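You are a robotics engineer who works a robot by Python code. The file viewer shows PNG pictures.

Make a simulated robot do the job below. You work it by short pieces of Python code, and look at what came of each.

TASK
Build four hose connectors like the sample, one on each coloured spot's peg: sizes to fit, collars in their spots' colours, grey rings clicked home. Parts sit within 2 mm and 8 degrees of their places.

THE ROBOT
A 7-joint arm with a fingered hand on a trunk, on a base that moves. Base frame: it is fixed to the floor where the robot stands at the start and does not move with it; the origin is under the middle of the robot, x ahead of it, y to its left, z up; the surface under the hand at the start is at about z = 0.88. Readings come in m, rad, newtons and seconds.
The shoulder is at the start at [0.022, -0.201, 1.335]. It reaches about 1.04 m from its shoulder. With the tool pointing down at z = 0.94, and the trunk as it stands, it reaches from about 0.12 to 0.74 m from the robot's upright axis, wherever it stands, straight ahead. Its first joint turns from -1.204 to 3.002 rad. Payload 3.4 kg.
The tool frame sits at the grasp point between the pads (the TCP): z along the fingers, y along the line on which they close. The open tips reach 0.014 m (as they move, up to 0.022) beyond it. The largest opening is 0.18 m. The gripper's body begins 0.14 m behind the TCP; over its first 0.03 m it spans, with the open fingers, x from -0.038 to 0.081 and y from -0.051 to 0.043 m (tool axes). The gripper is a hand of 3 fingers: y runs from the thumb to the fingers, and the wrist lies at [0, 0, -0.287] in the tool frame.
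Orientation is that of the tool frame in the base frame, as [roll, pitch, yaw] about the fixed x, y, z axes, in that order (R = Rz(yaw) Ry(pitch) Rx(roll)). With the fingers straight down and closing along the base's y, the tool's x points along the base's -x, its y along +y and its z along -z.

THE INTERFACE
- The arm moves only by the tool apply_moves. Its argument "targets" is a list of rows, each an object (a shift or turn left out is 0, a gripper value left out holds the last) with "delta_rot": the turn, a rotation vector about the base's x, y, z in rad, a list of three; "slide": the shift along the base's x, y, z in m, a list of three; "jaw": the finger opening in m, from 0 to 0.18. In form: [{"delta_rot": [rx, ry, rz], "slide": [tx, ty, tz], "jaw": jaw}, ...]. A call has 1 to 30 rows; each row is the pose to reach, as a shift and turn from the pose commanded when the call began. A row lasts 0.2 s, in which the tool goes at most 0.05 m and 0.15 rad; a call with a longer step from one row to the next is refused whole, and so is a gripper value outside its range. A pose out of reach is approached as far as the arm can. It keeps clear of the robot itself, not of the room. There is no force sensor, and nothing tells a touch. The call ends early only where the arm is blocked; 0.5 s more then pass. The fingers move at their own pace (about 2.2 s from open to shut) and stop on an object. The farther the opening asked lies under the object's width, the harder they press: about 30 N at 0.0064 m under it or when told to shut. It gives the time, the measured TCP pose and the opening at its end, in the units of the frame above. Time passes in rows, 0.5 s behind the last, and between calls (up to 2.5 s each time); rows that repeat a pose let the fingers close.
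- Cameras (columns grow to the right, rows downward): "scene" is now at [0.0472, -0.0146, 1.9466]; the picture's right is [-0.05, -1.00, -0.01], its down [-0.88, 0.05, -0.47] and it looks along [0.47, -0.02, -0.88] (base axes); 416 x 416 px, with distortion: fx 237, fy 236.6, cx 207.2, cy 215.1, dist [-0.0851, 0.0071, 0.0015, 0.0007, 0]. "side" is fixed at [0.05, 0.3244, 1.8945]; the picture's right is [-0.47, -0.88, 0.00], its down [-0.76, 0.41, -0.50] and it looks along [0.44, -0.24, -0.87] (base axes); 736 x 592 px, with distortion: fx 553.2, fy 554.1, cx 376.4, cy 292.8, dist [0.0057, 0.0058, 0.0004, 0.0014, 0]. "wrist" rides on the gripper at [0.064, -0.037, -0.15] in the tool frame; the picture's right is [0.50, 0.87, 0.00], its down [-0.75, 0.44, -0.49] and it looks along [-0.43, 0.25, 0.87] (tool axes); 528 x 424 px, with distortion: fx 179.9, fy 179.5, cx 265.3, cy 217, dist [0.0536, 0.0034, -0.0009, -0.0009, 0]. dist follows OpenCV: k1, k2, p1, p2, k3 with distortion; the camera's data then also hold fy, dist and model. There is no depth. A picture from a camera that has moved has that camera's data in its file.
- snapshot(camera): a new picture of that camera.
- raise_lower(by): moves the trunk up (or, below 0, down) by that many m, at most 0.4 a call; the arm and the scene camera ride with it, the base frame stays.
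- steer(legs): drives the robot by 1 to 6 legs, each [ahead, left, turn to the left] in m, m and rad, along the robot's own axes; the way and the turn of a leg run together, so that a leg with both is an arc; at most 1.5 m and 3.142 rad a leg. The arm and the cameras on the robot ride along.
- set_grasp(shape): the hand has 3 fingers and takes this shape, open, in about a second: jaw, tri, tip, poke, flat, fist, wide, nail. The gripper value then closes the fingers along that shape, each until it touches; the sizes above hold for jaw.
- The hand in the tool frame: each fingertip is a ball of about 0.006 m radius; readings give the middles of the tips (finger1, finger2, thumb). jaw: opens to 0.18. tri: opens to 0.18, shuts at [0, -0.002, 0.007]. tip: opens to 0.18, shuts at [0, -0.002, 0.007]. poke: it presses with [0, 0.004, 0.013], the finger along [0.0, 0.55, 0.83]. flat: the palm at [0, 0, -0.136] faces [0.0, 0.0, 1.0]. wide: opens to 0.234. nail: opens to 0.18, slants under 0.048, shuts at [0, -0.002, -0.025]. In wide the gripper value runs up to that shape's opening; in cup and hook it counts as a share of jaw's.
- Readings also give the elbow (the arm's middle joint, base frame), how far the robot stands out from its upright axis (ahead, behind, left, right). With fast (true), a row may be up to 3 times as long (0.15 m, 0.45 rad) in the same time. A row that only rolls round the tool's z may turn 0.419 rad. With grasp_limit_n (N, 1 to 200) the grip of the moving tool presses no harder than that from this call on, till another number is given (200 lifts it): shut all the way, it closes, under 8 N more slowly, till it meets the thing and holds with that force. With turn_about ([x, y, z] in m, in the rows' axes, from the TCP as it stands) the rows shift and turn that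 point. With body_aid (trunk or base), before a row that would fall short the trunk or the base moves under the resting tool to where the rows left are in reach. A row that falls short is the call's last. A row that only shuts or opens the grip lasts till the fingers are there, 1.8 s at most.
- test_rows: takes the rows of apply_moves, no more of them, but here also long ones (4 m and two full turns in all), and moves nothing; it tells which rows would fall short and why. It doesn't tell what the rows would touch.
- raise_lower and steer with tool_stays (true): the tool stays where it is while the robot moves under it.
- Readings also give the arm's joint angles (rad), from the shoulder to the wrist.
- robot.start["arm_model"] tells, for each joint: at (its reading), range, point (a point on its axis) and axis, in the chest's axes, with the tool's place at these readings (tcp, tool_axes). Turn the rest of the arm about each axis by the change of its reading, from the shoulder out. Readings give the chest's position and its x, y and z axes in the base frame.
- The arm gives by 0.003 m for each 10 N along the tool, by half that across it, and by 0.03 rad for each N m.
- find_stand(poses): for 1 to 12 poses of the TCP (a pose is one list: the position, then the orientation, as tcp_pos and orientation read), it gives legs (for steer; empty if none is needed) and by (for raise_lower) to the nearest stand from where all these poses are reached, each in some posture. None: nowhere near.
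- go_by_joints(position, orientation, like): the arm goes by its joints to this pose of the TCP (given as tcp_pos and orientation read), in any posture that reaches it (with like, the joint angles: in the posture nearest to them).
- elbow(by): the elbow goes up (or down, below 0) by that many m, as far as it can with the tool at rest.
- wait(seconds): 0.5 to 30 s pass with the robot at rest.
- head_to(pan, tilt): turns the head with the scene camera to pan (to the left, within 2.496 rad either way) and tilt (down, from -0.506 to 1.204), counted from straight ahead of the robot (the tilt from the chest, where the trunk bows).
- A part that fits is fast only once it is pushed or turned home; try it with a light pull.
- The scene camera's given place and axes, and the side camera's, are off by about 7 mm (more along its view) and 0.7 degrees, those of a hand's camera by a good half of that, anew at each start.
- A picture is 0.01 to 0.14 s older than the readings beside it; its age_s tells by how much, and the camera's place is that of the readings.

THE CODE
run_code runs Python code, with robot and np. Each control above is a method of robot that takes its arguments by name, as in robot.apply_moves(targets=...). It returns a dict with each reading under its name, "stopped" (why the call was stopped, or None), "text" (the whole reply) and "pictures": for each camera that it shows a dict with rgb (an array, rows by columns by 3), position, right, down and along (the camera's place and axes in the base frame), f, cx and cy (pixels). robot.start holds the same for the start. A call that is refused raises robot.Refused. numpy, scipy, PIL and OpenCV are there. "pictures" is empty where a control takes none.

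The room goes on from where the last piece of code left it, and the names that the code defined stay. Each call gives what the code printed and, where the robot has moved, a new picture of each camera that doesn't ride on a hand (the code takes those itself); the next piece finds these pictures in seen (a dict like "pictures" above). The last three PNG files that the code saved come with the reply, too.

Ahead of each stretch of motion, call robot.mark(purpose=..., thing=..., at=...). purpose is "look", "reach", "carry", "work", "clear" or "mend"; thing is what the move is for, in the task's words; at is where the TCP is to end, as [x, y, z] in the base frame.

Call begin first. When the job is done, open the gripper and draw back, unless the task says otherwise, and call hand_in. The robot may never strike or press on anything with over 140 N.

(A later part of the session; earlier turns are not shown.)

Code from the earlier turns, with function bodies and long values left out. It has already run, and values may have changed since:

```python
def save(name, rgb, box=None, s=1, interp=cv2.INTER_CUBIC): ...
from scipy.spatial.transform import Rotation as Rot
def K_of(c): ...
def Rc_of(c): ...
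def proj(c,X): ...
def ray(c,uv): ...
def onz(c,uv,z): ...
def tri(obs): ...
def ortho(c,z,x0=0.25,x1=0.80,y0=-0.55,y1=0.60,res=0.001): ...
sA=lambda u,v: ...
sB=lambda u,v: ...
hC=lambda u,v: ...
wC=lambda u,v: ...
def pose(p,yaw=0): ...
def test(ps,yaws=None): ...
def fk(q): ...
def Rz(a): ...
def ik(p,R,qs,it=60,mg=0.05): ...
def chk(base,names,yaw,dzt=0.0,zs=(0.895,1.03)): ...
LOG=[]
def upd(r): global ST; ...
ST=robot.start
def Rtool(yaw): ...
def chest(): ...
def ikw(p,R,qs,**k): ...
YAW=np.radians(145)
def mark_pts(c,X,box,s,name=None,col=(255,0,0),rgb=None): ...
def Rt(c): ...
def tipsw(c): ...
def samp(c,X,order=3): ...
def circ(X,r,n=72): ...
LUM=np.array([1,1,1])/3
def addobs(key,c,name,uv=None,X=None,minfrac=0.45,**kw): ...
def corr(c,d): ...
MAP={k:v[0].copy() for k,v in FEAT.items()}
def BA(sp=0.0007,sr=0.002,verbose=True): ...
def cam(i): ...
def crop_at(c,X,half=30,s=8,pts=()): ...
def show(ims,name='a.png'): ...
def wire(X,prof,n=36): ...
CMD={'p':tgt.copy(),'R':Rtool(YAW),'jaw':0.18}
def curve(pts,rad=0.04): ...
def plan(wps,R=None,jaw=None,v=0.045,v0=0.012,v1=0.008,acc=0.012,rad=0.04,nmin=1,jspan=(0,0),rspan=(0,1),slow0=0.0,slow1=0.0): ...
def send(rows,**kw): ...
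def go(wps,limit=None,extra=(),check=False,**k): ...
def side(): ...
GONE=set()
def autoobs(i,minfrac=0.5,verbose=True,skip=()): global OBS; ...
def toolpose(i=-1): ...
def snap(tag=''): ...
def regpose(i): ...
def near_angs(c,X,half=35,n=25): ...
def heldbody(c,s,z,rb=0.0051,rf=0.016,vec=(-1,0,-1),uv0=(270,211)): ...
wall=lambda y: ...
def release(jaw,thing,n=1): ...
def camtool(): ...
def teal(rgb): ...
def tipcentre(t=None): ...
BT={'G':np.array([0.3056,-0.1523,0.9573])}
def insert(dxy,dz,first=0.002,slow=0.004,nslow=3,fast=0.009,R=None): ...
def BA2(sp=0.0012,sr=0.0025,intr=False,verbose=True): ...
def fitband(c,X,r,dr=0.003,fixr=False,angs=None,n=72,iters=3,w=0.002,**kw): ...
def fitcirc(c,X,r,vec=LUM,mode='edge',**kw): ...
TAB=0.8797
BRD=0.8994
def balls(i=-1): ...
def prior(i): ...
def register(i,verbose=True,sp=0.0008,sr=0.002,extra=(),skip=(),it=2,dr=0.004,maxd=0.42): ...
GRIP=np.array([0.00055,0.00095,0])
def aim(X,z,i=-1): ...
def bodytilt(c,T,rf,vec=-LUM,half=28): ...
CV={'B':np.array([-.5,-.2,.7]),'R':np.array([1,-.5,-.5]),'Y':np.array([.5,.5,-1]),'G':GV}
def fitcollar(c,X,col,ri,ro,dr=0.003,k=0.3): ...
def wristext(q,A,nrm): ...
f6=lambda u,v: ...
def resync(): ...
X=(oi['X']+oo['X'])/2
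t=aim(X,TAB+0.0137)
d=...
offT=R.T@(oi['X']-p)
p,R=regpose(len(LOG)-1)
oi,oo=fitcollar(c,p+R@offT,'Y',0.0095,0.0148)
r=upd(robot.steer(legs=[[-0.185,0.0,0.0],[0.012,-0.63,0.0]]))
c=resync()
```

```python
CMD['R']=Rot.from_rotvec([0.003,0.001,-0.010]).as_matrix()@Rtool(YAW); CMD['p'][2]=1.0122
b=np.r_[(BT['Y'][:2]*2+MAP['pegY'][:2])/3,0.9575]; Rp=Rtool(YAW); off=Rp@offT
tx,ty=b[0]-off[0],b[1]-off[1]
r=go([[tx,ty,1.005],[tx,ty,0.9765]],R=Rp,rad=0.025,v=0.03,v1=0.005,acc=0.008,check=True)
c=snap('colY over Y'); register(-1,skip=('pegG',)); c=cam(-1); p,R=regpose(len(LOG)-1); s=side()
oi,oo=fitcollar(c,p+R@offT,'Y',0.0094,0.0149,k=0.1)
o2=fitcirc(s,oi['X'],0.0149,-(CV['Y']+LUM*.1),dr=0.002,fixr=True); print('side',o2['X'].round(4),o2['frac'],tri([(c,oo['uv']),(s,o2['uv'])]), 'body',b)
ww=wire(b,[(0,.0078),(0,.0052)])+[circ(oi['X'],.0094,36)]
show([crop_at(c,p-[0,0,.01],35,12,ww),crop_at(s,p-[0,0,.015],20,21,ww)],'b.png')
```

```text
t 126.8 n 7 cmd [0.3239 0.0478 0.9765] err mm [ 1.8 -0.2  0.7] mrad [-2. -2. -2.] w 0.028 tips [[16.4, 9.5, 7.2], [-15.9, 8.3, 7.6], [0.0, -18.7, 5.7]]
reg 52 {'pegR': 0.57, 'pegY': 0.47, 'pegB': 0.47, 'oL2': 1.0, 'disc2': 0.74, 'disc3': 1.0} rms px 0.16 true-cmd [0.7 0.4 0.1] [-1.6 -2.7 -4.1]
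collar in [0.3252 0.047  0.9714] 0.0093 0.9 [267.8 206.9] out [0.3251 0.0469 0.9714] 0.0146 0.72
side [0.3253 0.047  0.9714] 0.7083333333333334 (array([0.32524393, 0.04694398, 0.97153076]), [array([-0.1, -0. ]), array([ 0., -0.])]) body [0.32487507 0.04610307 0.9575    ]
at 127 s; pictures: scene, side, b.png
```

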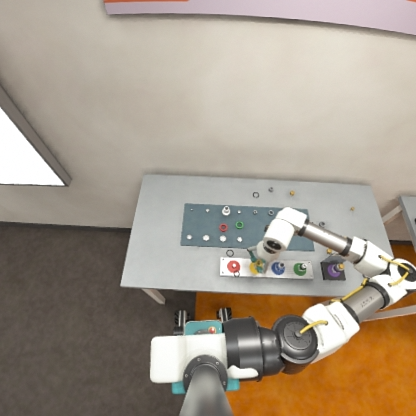

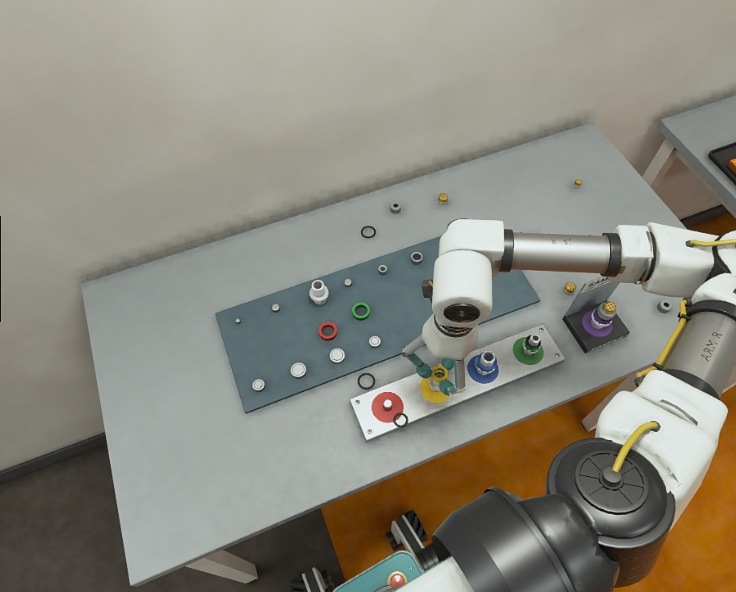

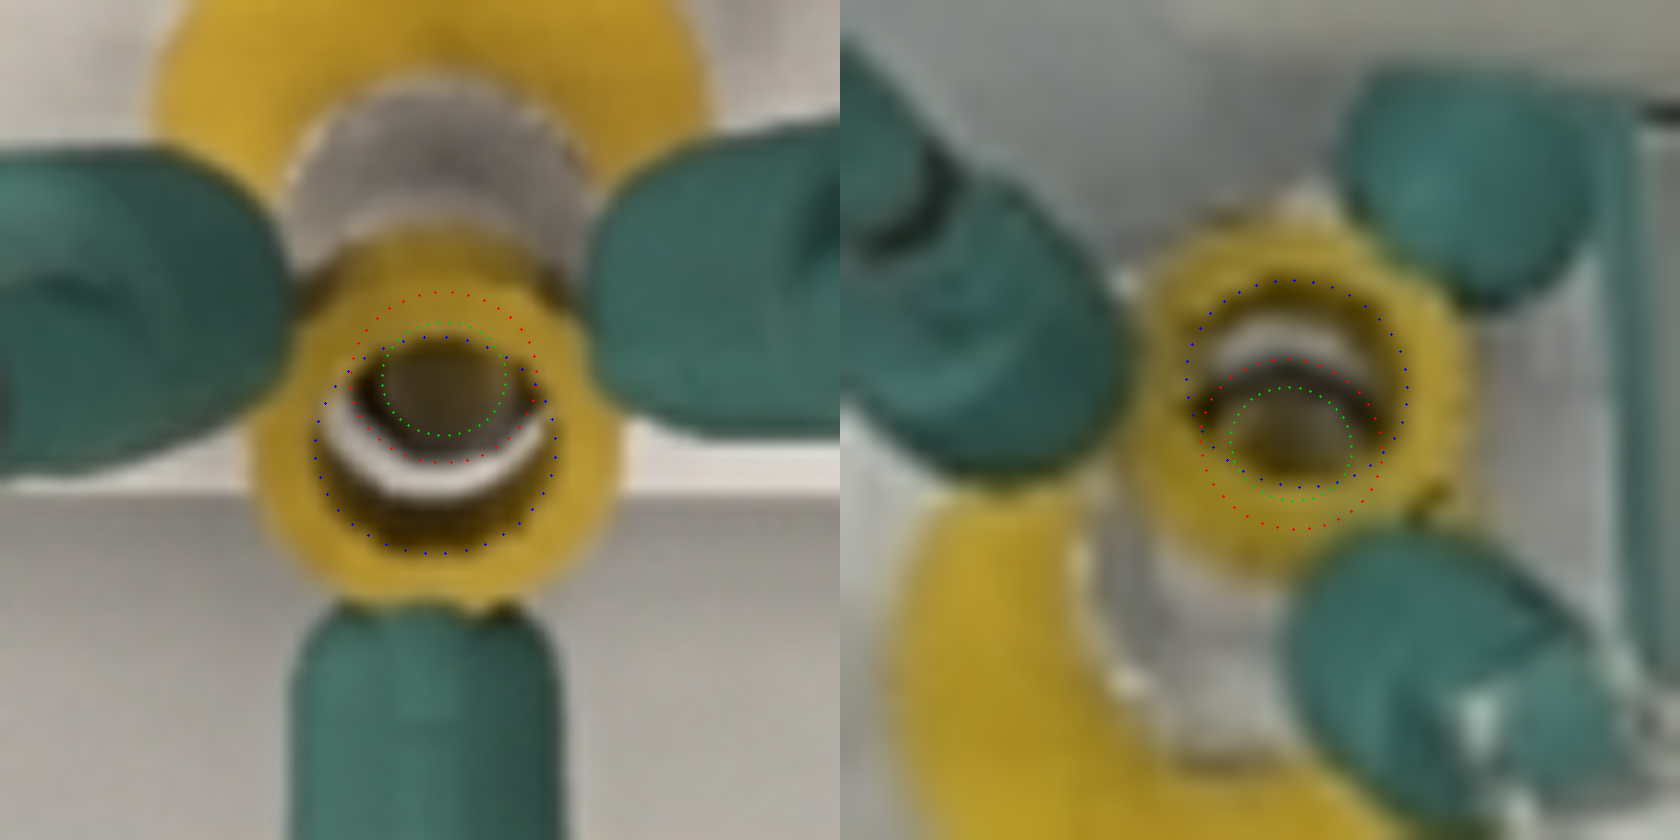

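```python
r=insert((-0.0001,-0.0006),0.0317,first=0.001,slow=0.0035)
c=snap('colY down'); register(-1,skip=('pegG',)); c=cam(-1); p,R=regpose(len(LOG)-1); s=side()
o=fitcirc(c,b,0.0052,LUM,dr=0.002); print('body',o['X'].round(4),p)
ww=wire(b,[(0,.0052),(-0.0177,.0149),(-0.0275,.0149)])
show([crop_at(c,p-[0,0,.0],35,12,ww),crop_at(s,p-[0,0,.005],20,21,ww)],'b.png')
# clearance of the nail shape at the O-ring by the red peg
def seg_clear(P,A,B):
    t=np.clip((P-A)@(B-A)/((B-A)@(B-A)),0,1); return np.linalg.norm(P-(A+t*(B-A)))
def clearance(X,yaw,ztip,obst,shape='nail',w=0.037):
    r0=w/2+0.006
    prof_=[(r0,0,0.006),(r0+0.014,0.008,0.013),(r0+0.022,0.022,0.010),(0.092,0.052,0.012),(0.035,0.125,0.012)] if shape=='nail' else [(r0,0,0.006),(r0+0.006,0.004,0.012),(r0+0.006,0.02,0.012),(r0+0.04,0.065,0.012),(0.035,0.15,0.012)]
    out={}
    for nm,(P,rad,z0,z1) in obst.items():
        m=9
        for a_ in (150,30,270):
            u=np.array([np.cos(np.radians(a_+yaw)),np.sin(np.radians(a_+yaw)),0])
            for (ra,za,wa),(rb,zb,wb) in zip(prof_[:-1],prof_[1:]):
                for t in np.linspace(0,1,8):
                    Q=np.r_[X[:2],ztip]+u*(ra+t*(rb-ra))+[0,0,za+t*(zb-za)]
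                    m=min(m,np.hypot(max(np.linalg.norm(Q[:2]-P[:2])-rad,0),max(Q[2]-z1,z0-Q[2],0))-(wa+t*(wb-wa)))
        out[nm]=round(m*1000)
    return out
ob={'pegR':(MAP['pegR'],0.008,0.9,0.921),'Y':(MAP['pegY'],0.016,0.9,0.9575)}
for yaw in (105,115,125,135,145,155,165,175,185): print(yaw,clearance(MAP['oS1'],yaw,0.9067,ob))
```

```text
t 128.7 n 7 cmd [0.3238 0.0472 0.9448] err mm [1.1 0.8 0.5] mrad [-2. -2. -2.] w 0.028 tips [[16.8, 10.3, 6.7], [-15.8, 9.1, 7.2], [0.0, -18.7, 5.7]]
reg 53 {'pegR': 0.53, 'pegY': 0.42, 'pegB': 0.46, 'oL2': 1.0, 'disc3': 0.58} rms px 0.30 true-cmd [-0.6  1.2 -0.2] [-1.9 -0.4 -4.1]
body [0.3247 0.0467 0.9575] [0.32325856 0.0483522  0.94459921]
105 {'pegR': -13, 'Y': 19}
115 {'pegR': -13, 'Y': 4}
125 {'pegR': -8, 'Y': -11}
135 {'pegR': -2, 'Y': -12}
145 {'pegR': 4, 'Y': -11}
155 {'pegR': 10, 'Y': 5}
165 {'pegR': 16, 'Y': 20}
175 {'pegR': 10, 'Y': 33}
185 {'pegR': 4, 'Y': 45}
at 129 s; pictures: scene, side, b.png
```

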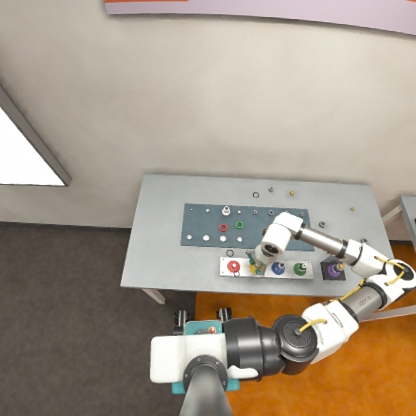

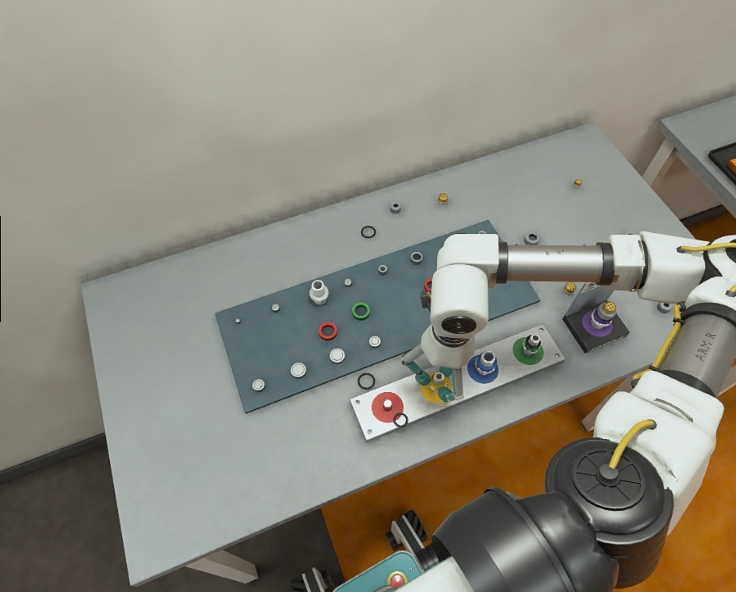

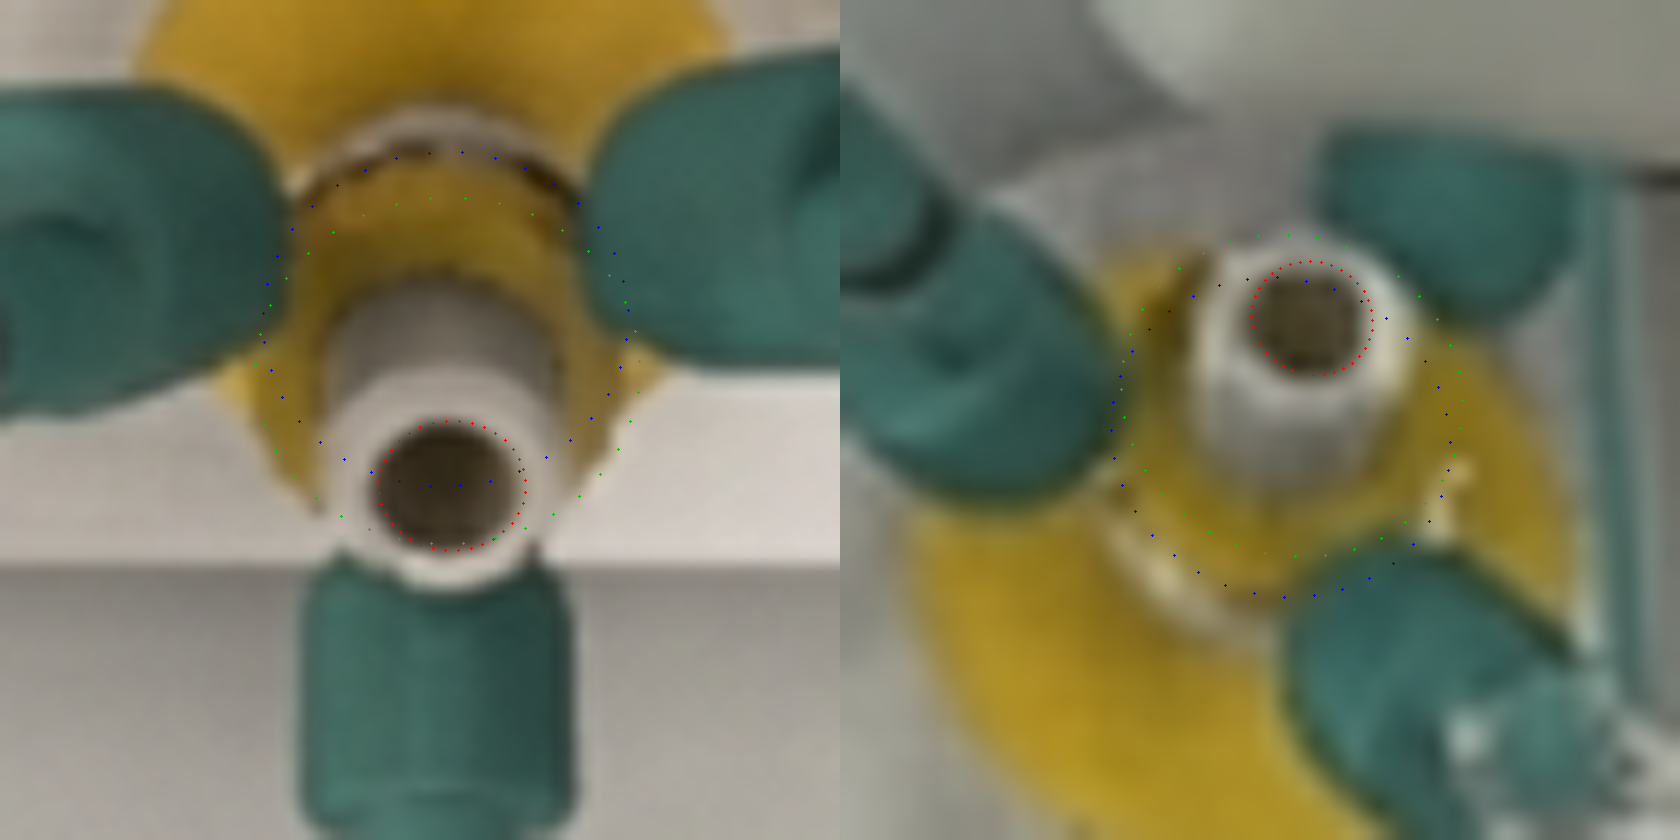

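```python
release(0.044,'yellow collar on its body')
c=snap('colY released'); register(-1,skip=('pegG',)); o=fitcirc(cam(-1),b,0.0052,LUM,dr=0.002); print('body Y',o['X'].round(4)); BT['Y']=o['X']
X=MAP['oS1']
robot.mark(purpose='reach',thing='small black O-ring by the red peg',at=[X[0],X[1],0.881])
r=go([CMD['p']+[0,0,0.055],[X[0],X[1],0.995]],R=Rtool(np.radians(167)),rspan=(0.35,1),rad=0.025,v=0.035,check=True)
r=upd(robot.set_grasp(shape='nail')); CMD['jaw']=0.18
c=snap('above oS1'); register(-1,skip=('pegG',)); o=fitcirc(cam(-1),X,0.0118,LUM,'dark'); print(o['X'],o['r'],o['frac'])
if o['frac']>0.7 and np.linalg.norm(o['X']-X)<0.003:
    t=aim(X,BRD-0.0137); d=t-CMD['p']
    fr=[0.03,0.08,0.15,0.24,0.35,0.47,0.60,0.73,0.85,0.94,1.0]
    r=send([{'slide':list(map(float,d*[min(1,3*f_),min(1,3*f_),f_])),'jaw':0.037} for f_ in fr])
    c=snap('near oS1'); register(-1,skip=('pegG',)); c=cam(-1); p,R=regpose(len(LOG)-1)
    o=fitcirc(c,X,0.0118,LUM,'dark'); d=o['X']-(p+R@(GRIP+[0,0,-0.02])); print(o['X'],o['r'],o['frac'],o['uv'],'off',(d*1000).round(1))
    save('a.png',c['rgb'],None,2); show([crop_at(c,X,50,8,balls())],'b.png')
```

```text
t 130.2 n 1 cmd [0.3238 0.0472 0.9448] err mm [0.8 0.4 0.3] mrad [-2. -2. -2.] w 0.0439 tips [[23.6, 14.3, 7.2], [-24.3, 13.7, 6.6], [-0.4, -27.2, 7.1]]
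reg 54 {'pegR': 0.53, 'pegY': 0.39, 'pegB': 0.42, 'oL2': 1.0, 'oS1': 0.5, 'disc3': 0.58} rms px 0.29 true-cmd [-0.8  0.8 -0.2] [-1.6 -0.1 -3.8]
body Y [0.3248 0.0461 0.9575]
t 132.0 n 6 cmd [0.3013 0.137  0.995 ] err mm [1.2 0.5 1.6] mrad [ 1. -3. -2.] w 0.0444 tips [[23.6, 14.3, 7.2], [-24.3, 13.7, 6.6], [-0.4, -27.2, 7.1]]
reg 55 {'pegR': 0.64, 'pegY': 0.71, 'pegB': 0.46, 'oL2': 1.0, 'oS1': 0.79, 'disc3': 0.76} rms px 0.27 true-cmd [-0.1  0.9  1.1] [ 3.2 -1.3 -4.4]
[0.30131334 0.13697014 0.90127459] 0.011616644880289755 0.7916666666666666
t 135.6 n 11 cmd [0.301  0.1371 0.8852] err mm [1.5 0.3 0. ] mrad [ 2. -4. -0.] w 0.037 tips [[20.7, 12.6, -25.7], [-20.2, 11.5, -26.2], [0.3, -23.8, -26.7]]
reg 56 {'pegR': 0.46, 'oL2': 1.0, 'oS1': 0.89} rms px 0.20 true-cmd [-1.3  1.1  0.1] [ 1.1  1.2 -2.9]
[0.30131439 0.13693056 0.90127459] 0.011696306097480475 0.8888888888888888 [268.73238903 217.60062873] off [ 1.2 -0.2 -4. ]
at 136 s; pictures: scene, side, a.png, b.png
```

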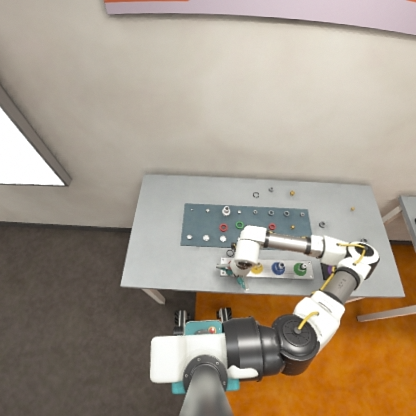

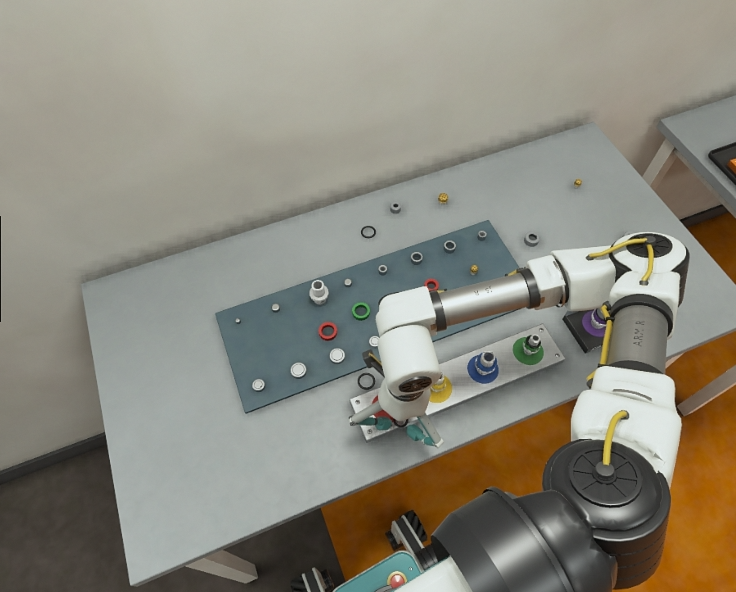

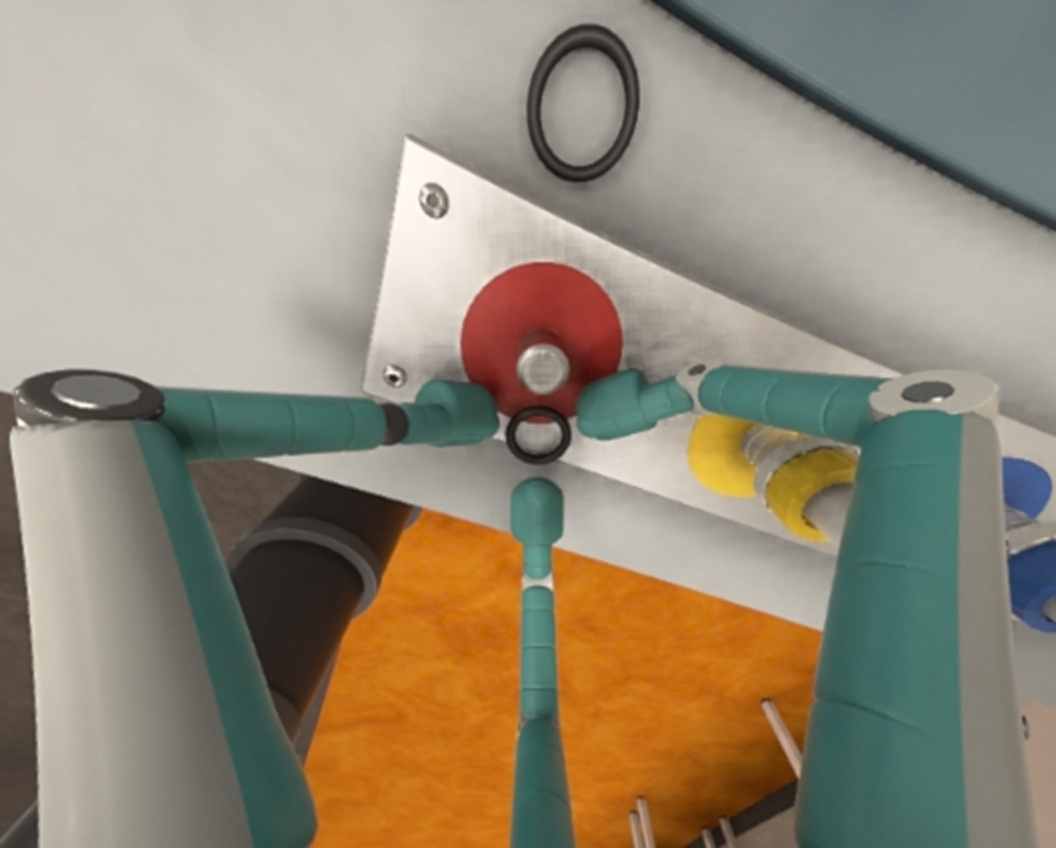

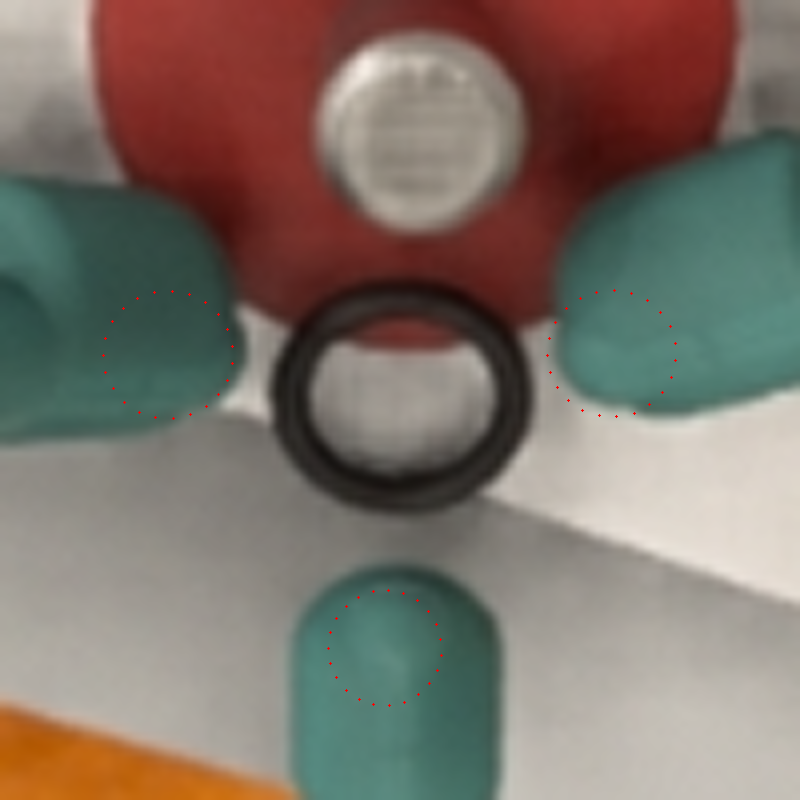

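```python
r=send([{'slide':[0.0009,0.0,-0.003]},{'slide':[0.0009,0.0,-0.0054]}])
c=snap('on oS1'); register(-1,skip=('pegG',)); c=cam(-1); p,R=regpose(len(LOG)-1)
o=fitcirc(c,X,0.0118,LUM,'dark'); print(o['X'],o['frac'],o['uv'],p)
ims=[crop_at(c,X,40,7)]
if p[2]-CMD['p'][2]>0.001 and np.linalg.norm(o['uv']-[268,220.7])<2.5:
    r=send([{'jaw':0.0}],grasp_limit_n=5); GONE.add('oS1')
    c=snap('shut oS1'); register(-1,skip=('pegG',)); c=cam(-1); p,R=regpose(len(LOG)-1)
    o=fitcirc(c,X,0.0118,LUM,'dark'); print(o['X'],o['frac'],o['uv'],p,tipcentre()); ims.append(crop_at(c,X,40,7))
    if 0.0165<tipcentre()[1]<0.020:
        robot.mark(purpose='carry',thing='small O-ring onto the yellow connector',at=[BT['Y'][0],BT['Y'][1],0.926])
        r=send([{'slide':[0,0,0.008*k]} for k in (1,2,3)])
        c=snap('lift oS1'); register(-1,skip=('pegG',)); c=cam(-1); p,R=regpose(len(LOG)-1)
        o=fitcirc(c,p+[0,0,0.018],0.0118,LUM,'dark'); print(o['X'],o['r'],o['frac'],o['uv'],p,tipcentre()); ims.append(crop_at(c,o['X'],40,7))
show(ims,'b.png')
```

```text
t 136.6 n 2 cmd [0.3019 0.1371 0.8798] err mm [0.9 0.1 1.1] mrad [ 5. -3. -1.] w 0.0376 tips [[22.6, 12.0, -25.0], [-20.6, 12.5, -24.6], [0.3, -23.8, -26.7]]
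reg 57 {'pegR': 0.46, 'pegY': 0.36, 'oL2': 1.0, 'oS1': 0.75} rms px 0.27 true-cmd [-0.7  1.9  1.5] [ 2.7 -0.2 -5. ]
[0.30116529 0.13698687 0.90127459] 0.75 [269.04666428 221.86104458] [0.30123285 0.13901783 0.88128376]
t 137.5 n 1 cmd [0.3019 0.1371 0.8798] err mm [1.1 0.6 1.5] mrad [ 5. -3. -1.] w 0.0233 tips [[16.0, 9.2, -25.2], [-16.9, 8.7, -24.2], [-0.1, -17.2, -24.9]]
reg 58 {'pegR': 0.46, 'pegY': 0.39, 'oL2': 1.0} rms px 0.28 true-cmd [-0.7  2.4  2.2] [ 3.1 -0.5 -5.3]
[0.30152766 0.13766527 0.90127459] 0.5694444444444444 [268.90622853 221.05361938] [0.30126482 0.13948913 0.88193928] (array([-0.00032993,  0.0010495 , -0.02476667]), np.float64(0.018250952218576366))
t 138.6 n 3 cmd [0.3019 0.1371 0.9038] err mm [0.6 0.6 0. ] mrad [ 4. -3. -1.] w 0.0223 tips [[15.4, 7.7, -25.3], [-14.7, 8.2, -25.1], [0.5, -16.3, -25.5]]
reg 59 {'pegR': 0.46, 'pegY': 0.38, 'oL2': 1.0} rms px 0.27 true-cmd [-0.5  1.   0.2] [ 2.9 -0.7 -4.4]
[0.30278908 0.13805367 0.92192424] 0.011695168514465096 0.6388888888888888 [267.24588209 218.59461654] [0.30141459 0.13812211 0.90392424] (array([ 0.00022617,  0.00049521, -0.0253    ]), np.float64(0.01679744558043832))
at 139 s; pictures: scene, side, b.png
```

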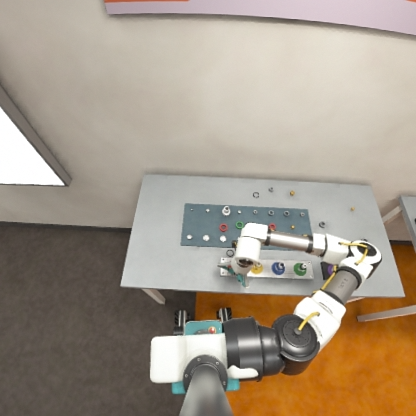

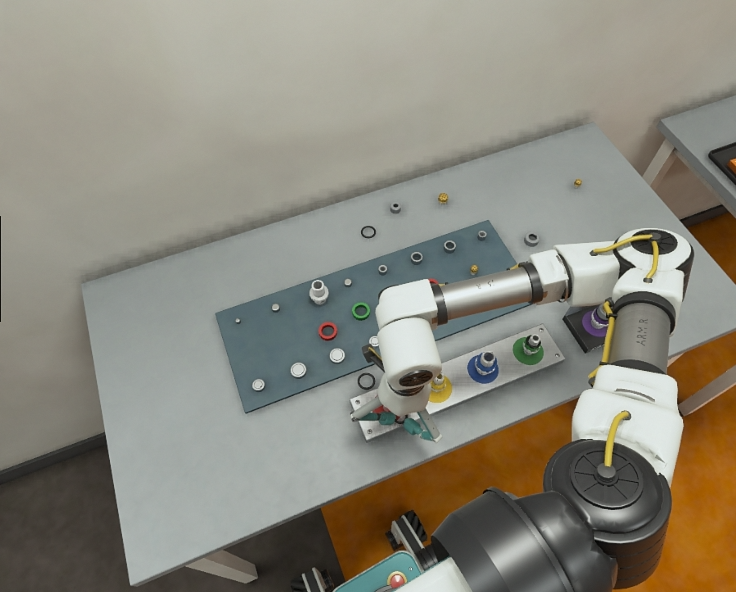

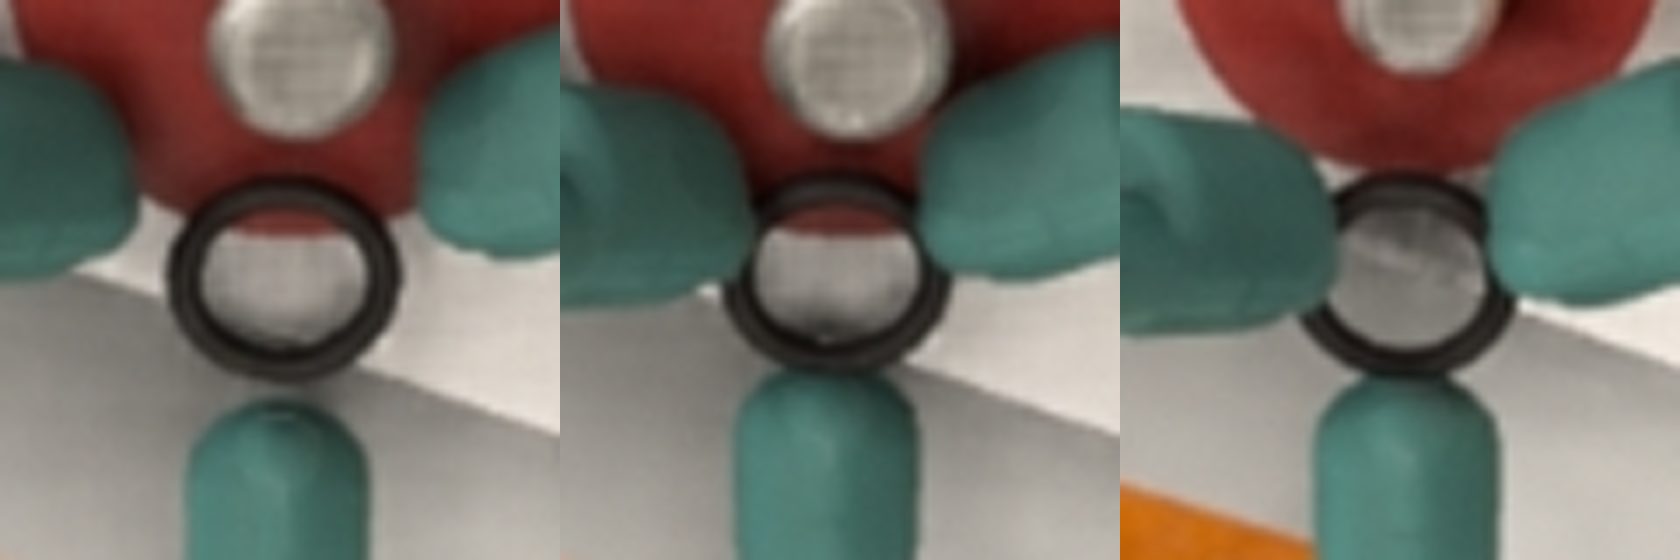

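```python
b=np.r_[(BT['Y'][:2]*2+MAP['pegY'][:2])/3,0.9575]
r=go([CMD['p']+[0,0,0.06],[b[0]-0.001,b[1]-0.001,0.965],[b[0]-0.001,b[1]-0.001,0.947]],rad=[0.025,0.016],v=0.03,v1=0.005,acc=0.008,check=True)
def hover_oring(b,rr,rb,skip=('pegG',)):
    c=snap('oring hover'); register(-1,skip=skip); c=cam(-1); s=side(); p,R=regpose(len(LOG)-1)
    o=fitcirc(c,p+[0,0,0.017],rr,LUM,'dark',fixr=True); print('wrist',o['X'].round(4),round(o['frac'],2),o['uv'].round(1))
    o2=fitcirc(s,o['X'],rr,LUM,'dark',fixr=True); T,e=tri([(c,o['uv']),(s,o2['uv'])]); print('side',o2['X'].round(4),round(o2['frac'],2),'tri',T.round(4),e,'body',b.round(4),'tcp',p.round(4),tipcentre())
    ww=[circ(o['X'],rr,36)]+wire(b,[(0,rb),(0,rb+0.0026)])
    show([crop_at(c,o['X'],33,12,ww),crop_at(s,o['X'],22,18,ww)],'b.png'); return o['X']
Xo=hover_oring(b,0.0117,0.0052)
```

```text
t 140.7 n 8 cmd [0.3239 0.0453 0.947 ] err mm [ 2.  -0.4 -1.1] mrad [ 5. -3. -1.] w 0.0223 tips [[15.4, 7.7, -25.3], [-14.7, 8.2, -25.1], [0.5, -16.3, -25.5]]
reg 60 {'pegR': 0.83, 'pegY': 0.46, 'oL2': 1.0} rms px 0.24 true-cmd [-0.1  0.5 -0. ] [ 5.3  0.1 -0.9]
wrist [0.3247 0.0454 0.964 ] 0.46 [267.3 218.6]
side [0.3252 0.0461 0.964 ] 0.72 tri [0.3251 0.0459 0.9645] [array([-0.4, -0.2]), array([ 0.2, -0.1])] body [0.3249 0.0463 0.9575] tcp [0.3239 0.0457 0.947 ] (array([ 0.00022617,  0.00049521, -0.0253    ]), np.float64(0.01679744558043832))
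at 141 s; pictures: scene, side, b.png
```

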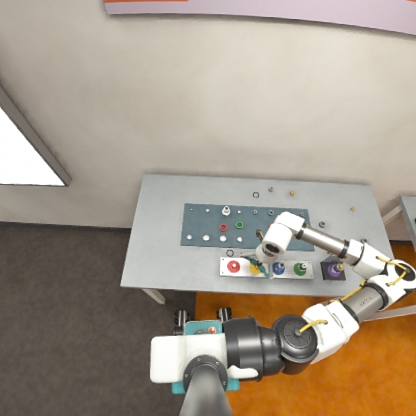

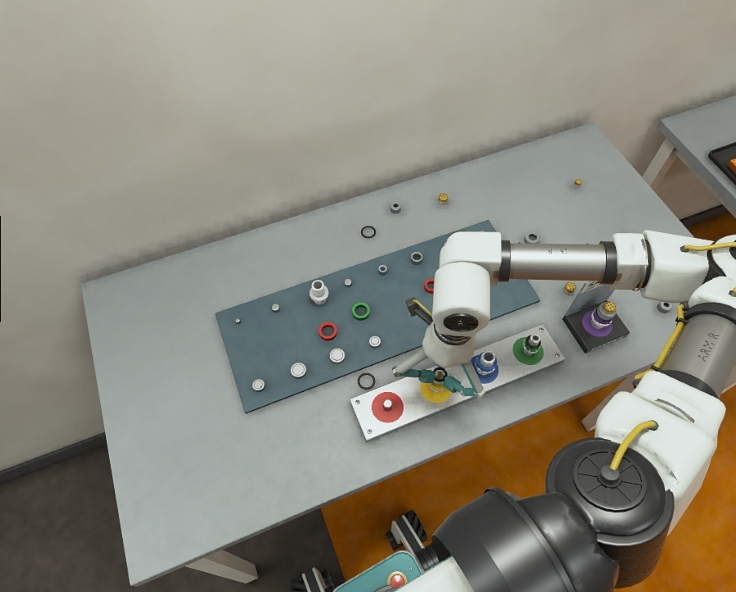

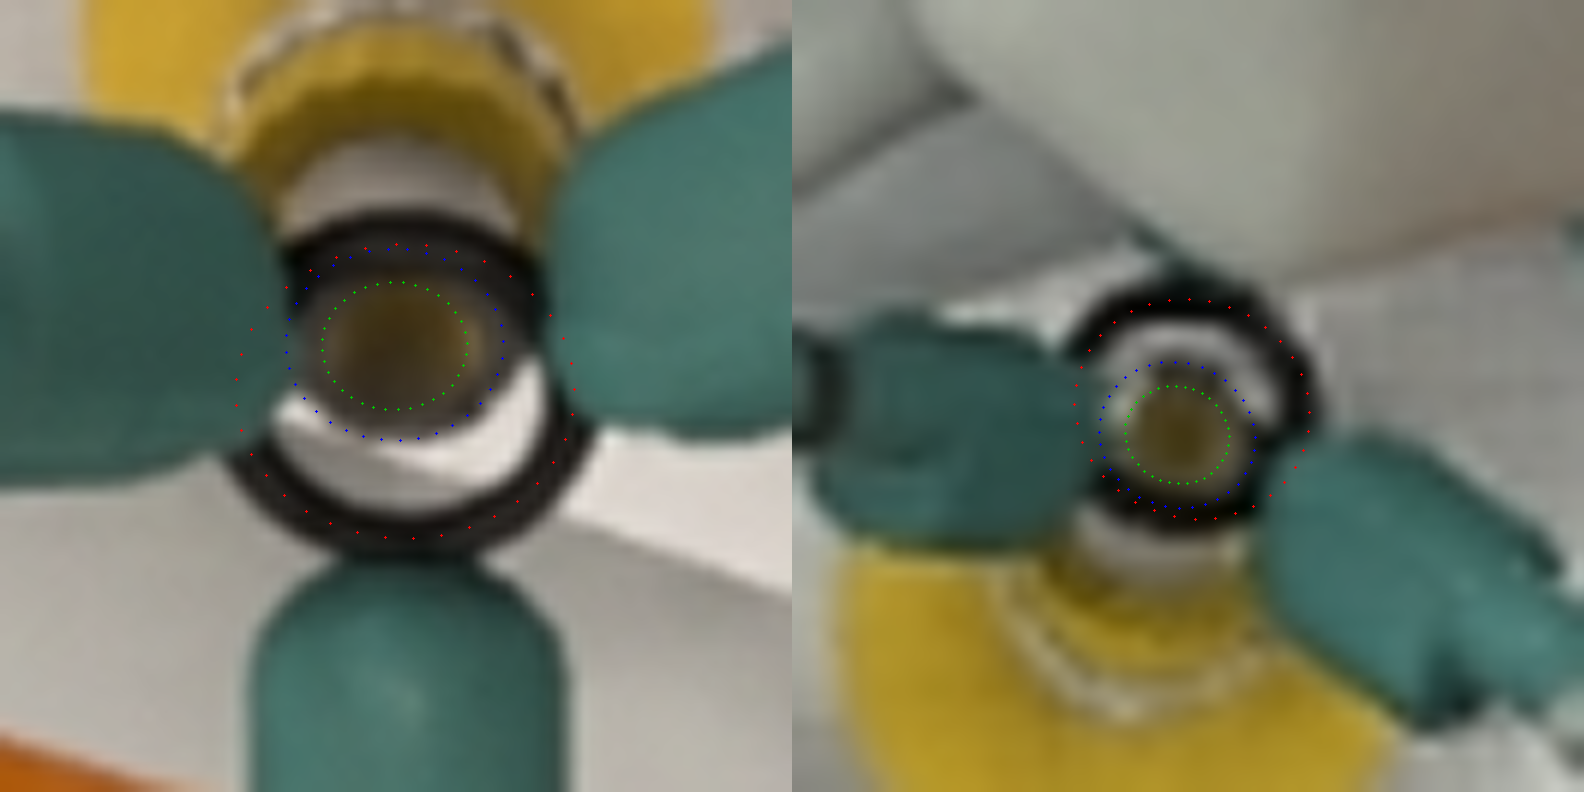

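```python
r=insert((0.0001,0.0003),0.021,first=0.003,slow=0.004)
c=snap('oS1 down'); register(-1,skip=('pegG',)); c=cam(-1)
o=fitcirc(c,b,0.0052,LUM,dr=0.002); print('body',o['X'].round(4),o['frac'])
Xo=np.r_[b[:2],0.9418]; ww=[circ(Xo,0.0117,36)]+wire(b,[(0,.0052)]); ims=[crop_at(c,Xo,33,8,ww)]
if o['frac']>0.8 and abs(ST['tcp_pos'][2]-CMD['p'][2])<0.002:
    release(0.044,'O-ring on the yellow connector')
    c=snap('oS1 released'); register(-1,skip=('pegG',)); ims.append(crop_at(cam(-1),Xo,33,8,ww))
    s=side(); o=fitcirc(s,MAP['oL1'],0.0152,LUM,'dark'); X=o['X']; print('oL1',X,o['frac'])
    robot.mark(purpose='reach',thing='large black O-ring at the back of the table',at=[X[0],X[1],0.862])
    r=go([CMD['p']+[0,0,0.045],[X[0],X[1],0.96],[X[0],X[1],TAB-0.0135]],rad=[0.02,0.05],v1=0.005,acc=0.011,check=True)
    c=snap('near oL1'); register(-1,skip=('pegG',)); c=cam(-1); p,R=regpose(len(LOG)-1)
    o=fitcirc(c,X,0.0152,LUM,'dark'); d=o['X']-(p+R@(GRIP+[0,0,-0.02])); print(o['X'],o['r'],o['frac'],o['uv'],'off',(d*1000).round(1))
    ims.append(crop_at(c,X,44,6,balls())); save('a.png',c['rgb'],None,2)
show(ims,'b.png')
```

```text
t 142.3 n 6 cmd [0.324  0.0456 0.926 ] err mm [0.8 0.5 0.3] mrad [ 4. -3. -1.] w 0.0223 tips [[15.4, 7.7, -25.3], [-14.7, 8.2, -25.1], [0.5, -16.3, -25.5]]
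reg 61 {'pegR': 0.64, 'pegY': 0.44, 'pegB': 0.38, 'oL2': 1.0} rms px 0.23 true-cmd [-1.1  0.9  0.7] [ 3.5  0.3 -3.9]
body [0.3245 0.046  0.9575] 1.0
t 143.5 n 1 cmd [0.324  0.0456 0.926 ] err mm [0.7 0.5 0.3] mrad [ 4. -3. -1.] w 0.0441 tips [[24.9, 14.0, -25.0], [-23.1, 14.1, -24.3], [0.5, -27.7, -25.4]]
reg 62 {'pegR': 0.61, 'pegY': 0.47, 'pegB': 0.5, 'oL2': 1.0} rms px 0.22 true-cmd [-1.1  0.8  0.7] [ 3.5  0.1 -2.7]
oL1 [ 0.72130335 -0.01514129  0.88169644] 1.0
t 147.8 n 15 cmd [ 0.7213 -0.0151  0.8662] err mm [ 0.6  0.  -0.6] mrad [ 4. -3. -1.] w 0.0441 tips [[24.9, 13.7, -24.5], [-25.3, 14.5, -25.1], [0.5, -27.7, -25.4]]
reg 63 {'oL1': 1.0} rms px 0.06 true-cmd [-0.1  0.1 -0.2] [ 3.  -2.4 -2.4]
[ 0.7214419  -0.01522127  0.88169644] 0.015224944359435744 1.0 [266.91507929 218.40613889] off [-0.1  1.  -4.3]
at 148 s; pictures: scene, side, a.png, b.png
```

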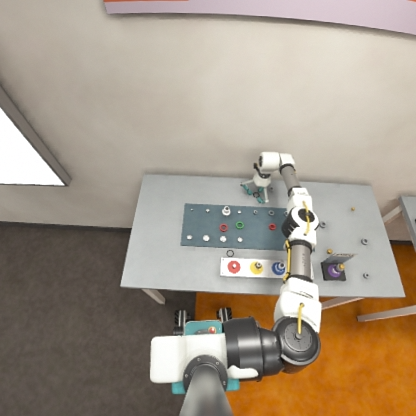

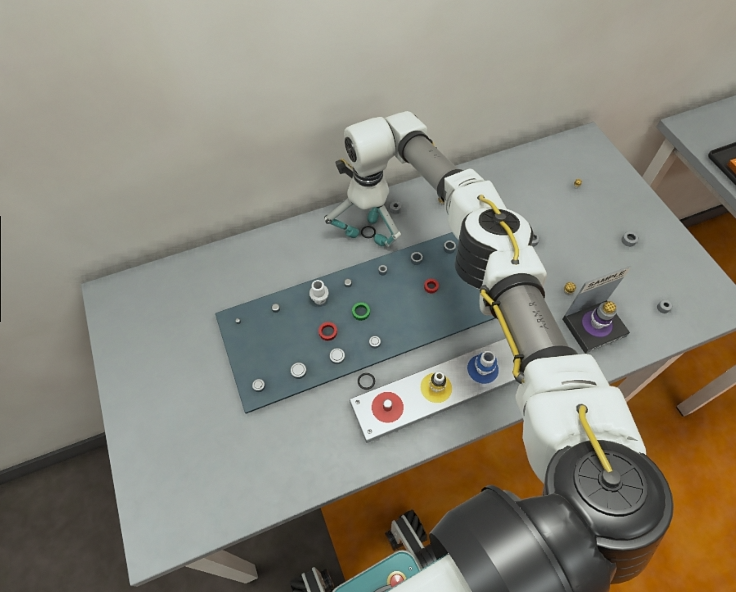

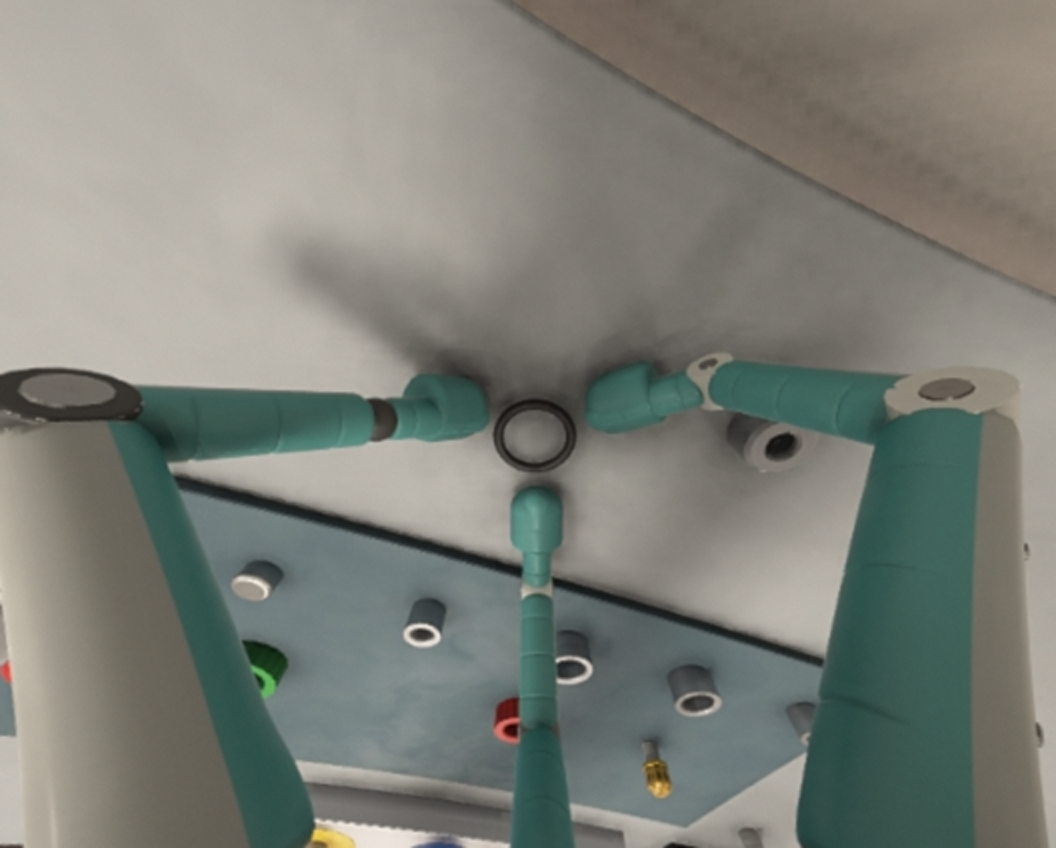

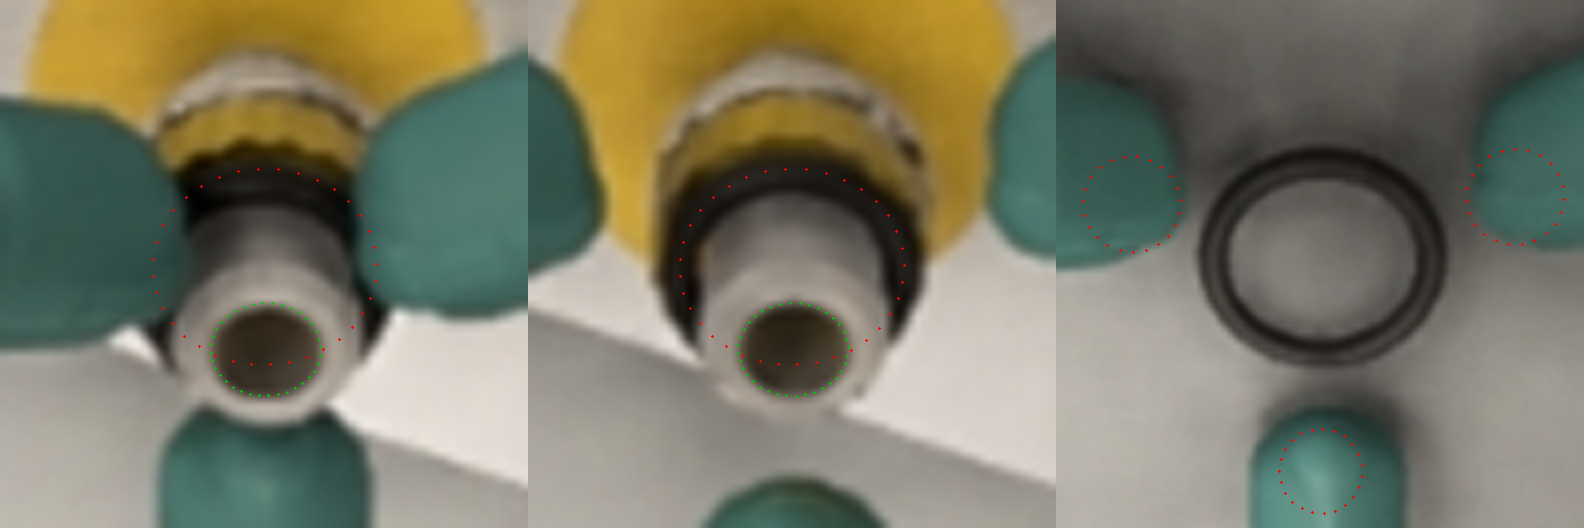

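```python
def nailpick(X,rr,name,dxy,dz,thing,at):
    r=send([{'slide':[dxy[0],dxy[1],-dz*0.55]},{'slide':[dxy[0],dxy[1],-dz]}])
    c=snap('on '+name); register(-1,skip=('pegG',)); c=cam(-1); p,R=regpose(len(LOG)-1)
    o=fitcirc(c,X,rr,LUM,'dark'); print(o['X'],o['frac'],o['uv'],p)
    ims=[crop_at(c,X,40,7)]
    if p[2]-CMD['p'][2]>0.0008 and np.linalg.norm(o['uv']-[268,220.7])<2.5:
        r=send([{'jaw':0.0}],grasp_limit_n=5); GONE.add(name)
        c=snap('shut '+name); register(-1,skip=('pegG',)); c=cam(-1); p,R=regpose(len(LOG)-1)
        o=fitcirc(c,X,rr,LUM,'dark'); print(o['X'],o['frac'],o['uv'],p,tipcentre()); ims.append(crop_at(c,X,40,7))
        if rr+0.0047<tipcentre()[1]<rr+0.0085:
            robot.mark(purpose='carry',thing=thing,at=at)
            r=send([{'slide':[0,0,0.008*k]} for k in (1,2,3)])
            c=snap('lift '+name); register(-1,skip=('pegG',)); c=cam(-1); p,R=regpose(len(LOG)-1)
            o=fitcirc(c,p+[0,0,0.0175],rr,LUM,'dark'); print(o['X'],o['r'],o['frac'],o['uv'],p,tipcentre()); ims.append(crop_at(c,o['X'],40,7))
    show(ims,'b.png')
nailpick(X,0.0152,'oL1',(-0.0001,0.0005),0.0058,'large O-ring onto the blue connector',[BT['B'][0],BT['B'][1],0.926])
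```

```text
t 148.5 n 2 cmd [ 0.7212 -0.0146  0.8604] err mm [-0.3 -0.2  0.8] mrad [ 5. -3. -1.] w 0.0441 tips [[24.8, 14.4, -24.9], [-25.3, 14.5, -25.1], [0.5, -27.7, -25.4]]
reg 64 {'oL1': 1.0} rms px 0.07 true-cmd [-0.7  0.9  0.7] [ 4.5 -3.  -2. ]
[ 0.72145449 -0.01522288  0.88169644] 1.0 [268.73873787 220.98658178] [ 0.72053354 -0.01375054  0.86113344]
at 148 s; pictures: scene, side, b.png
```

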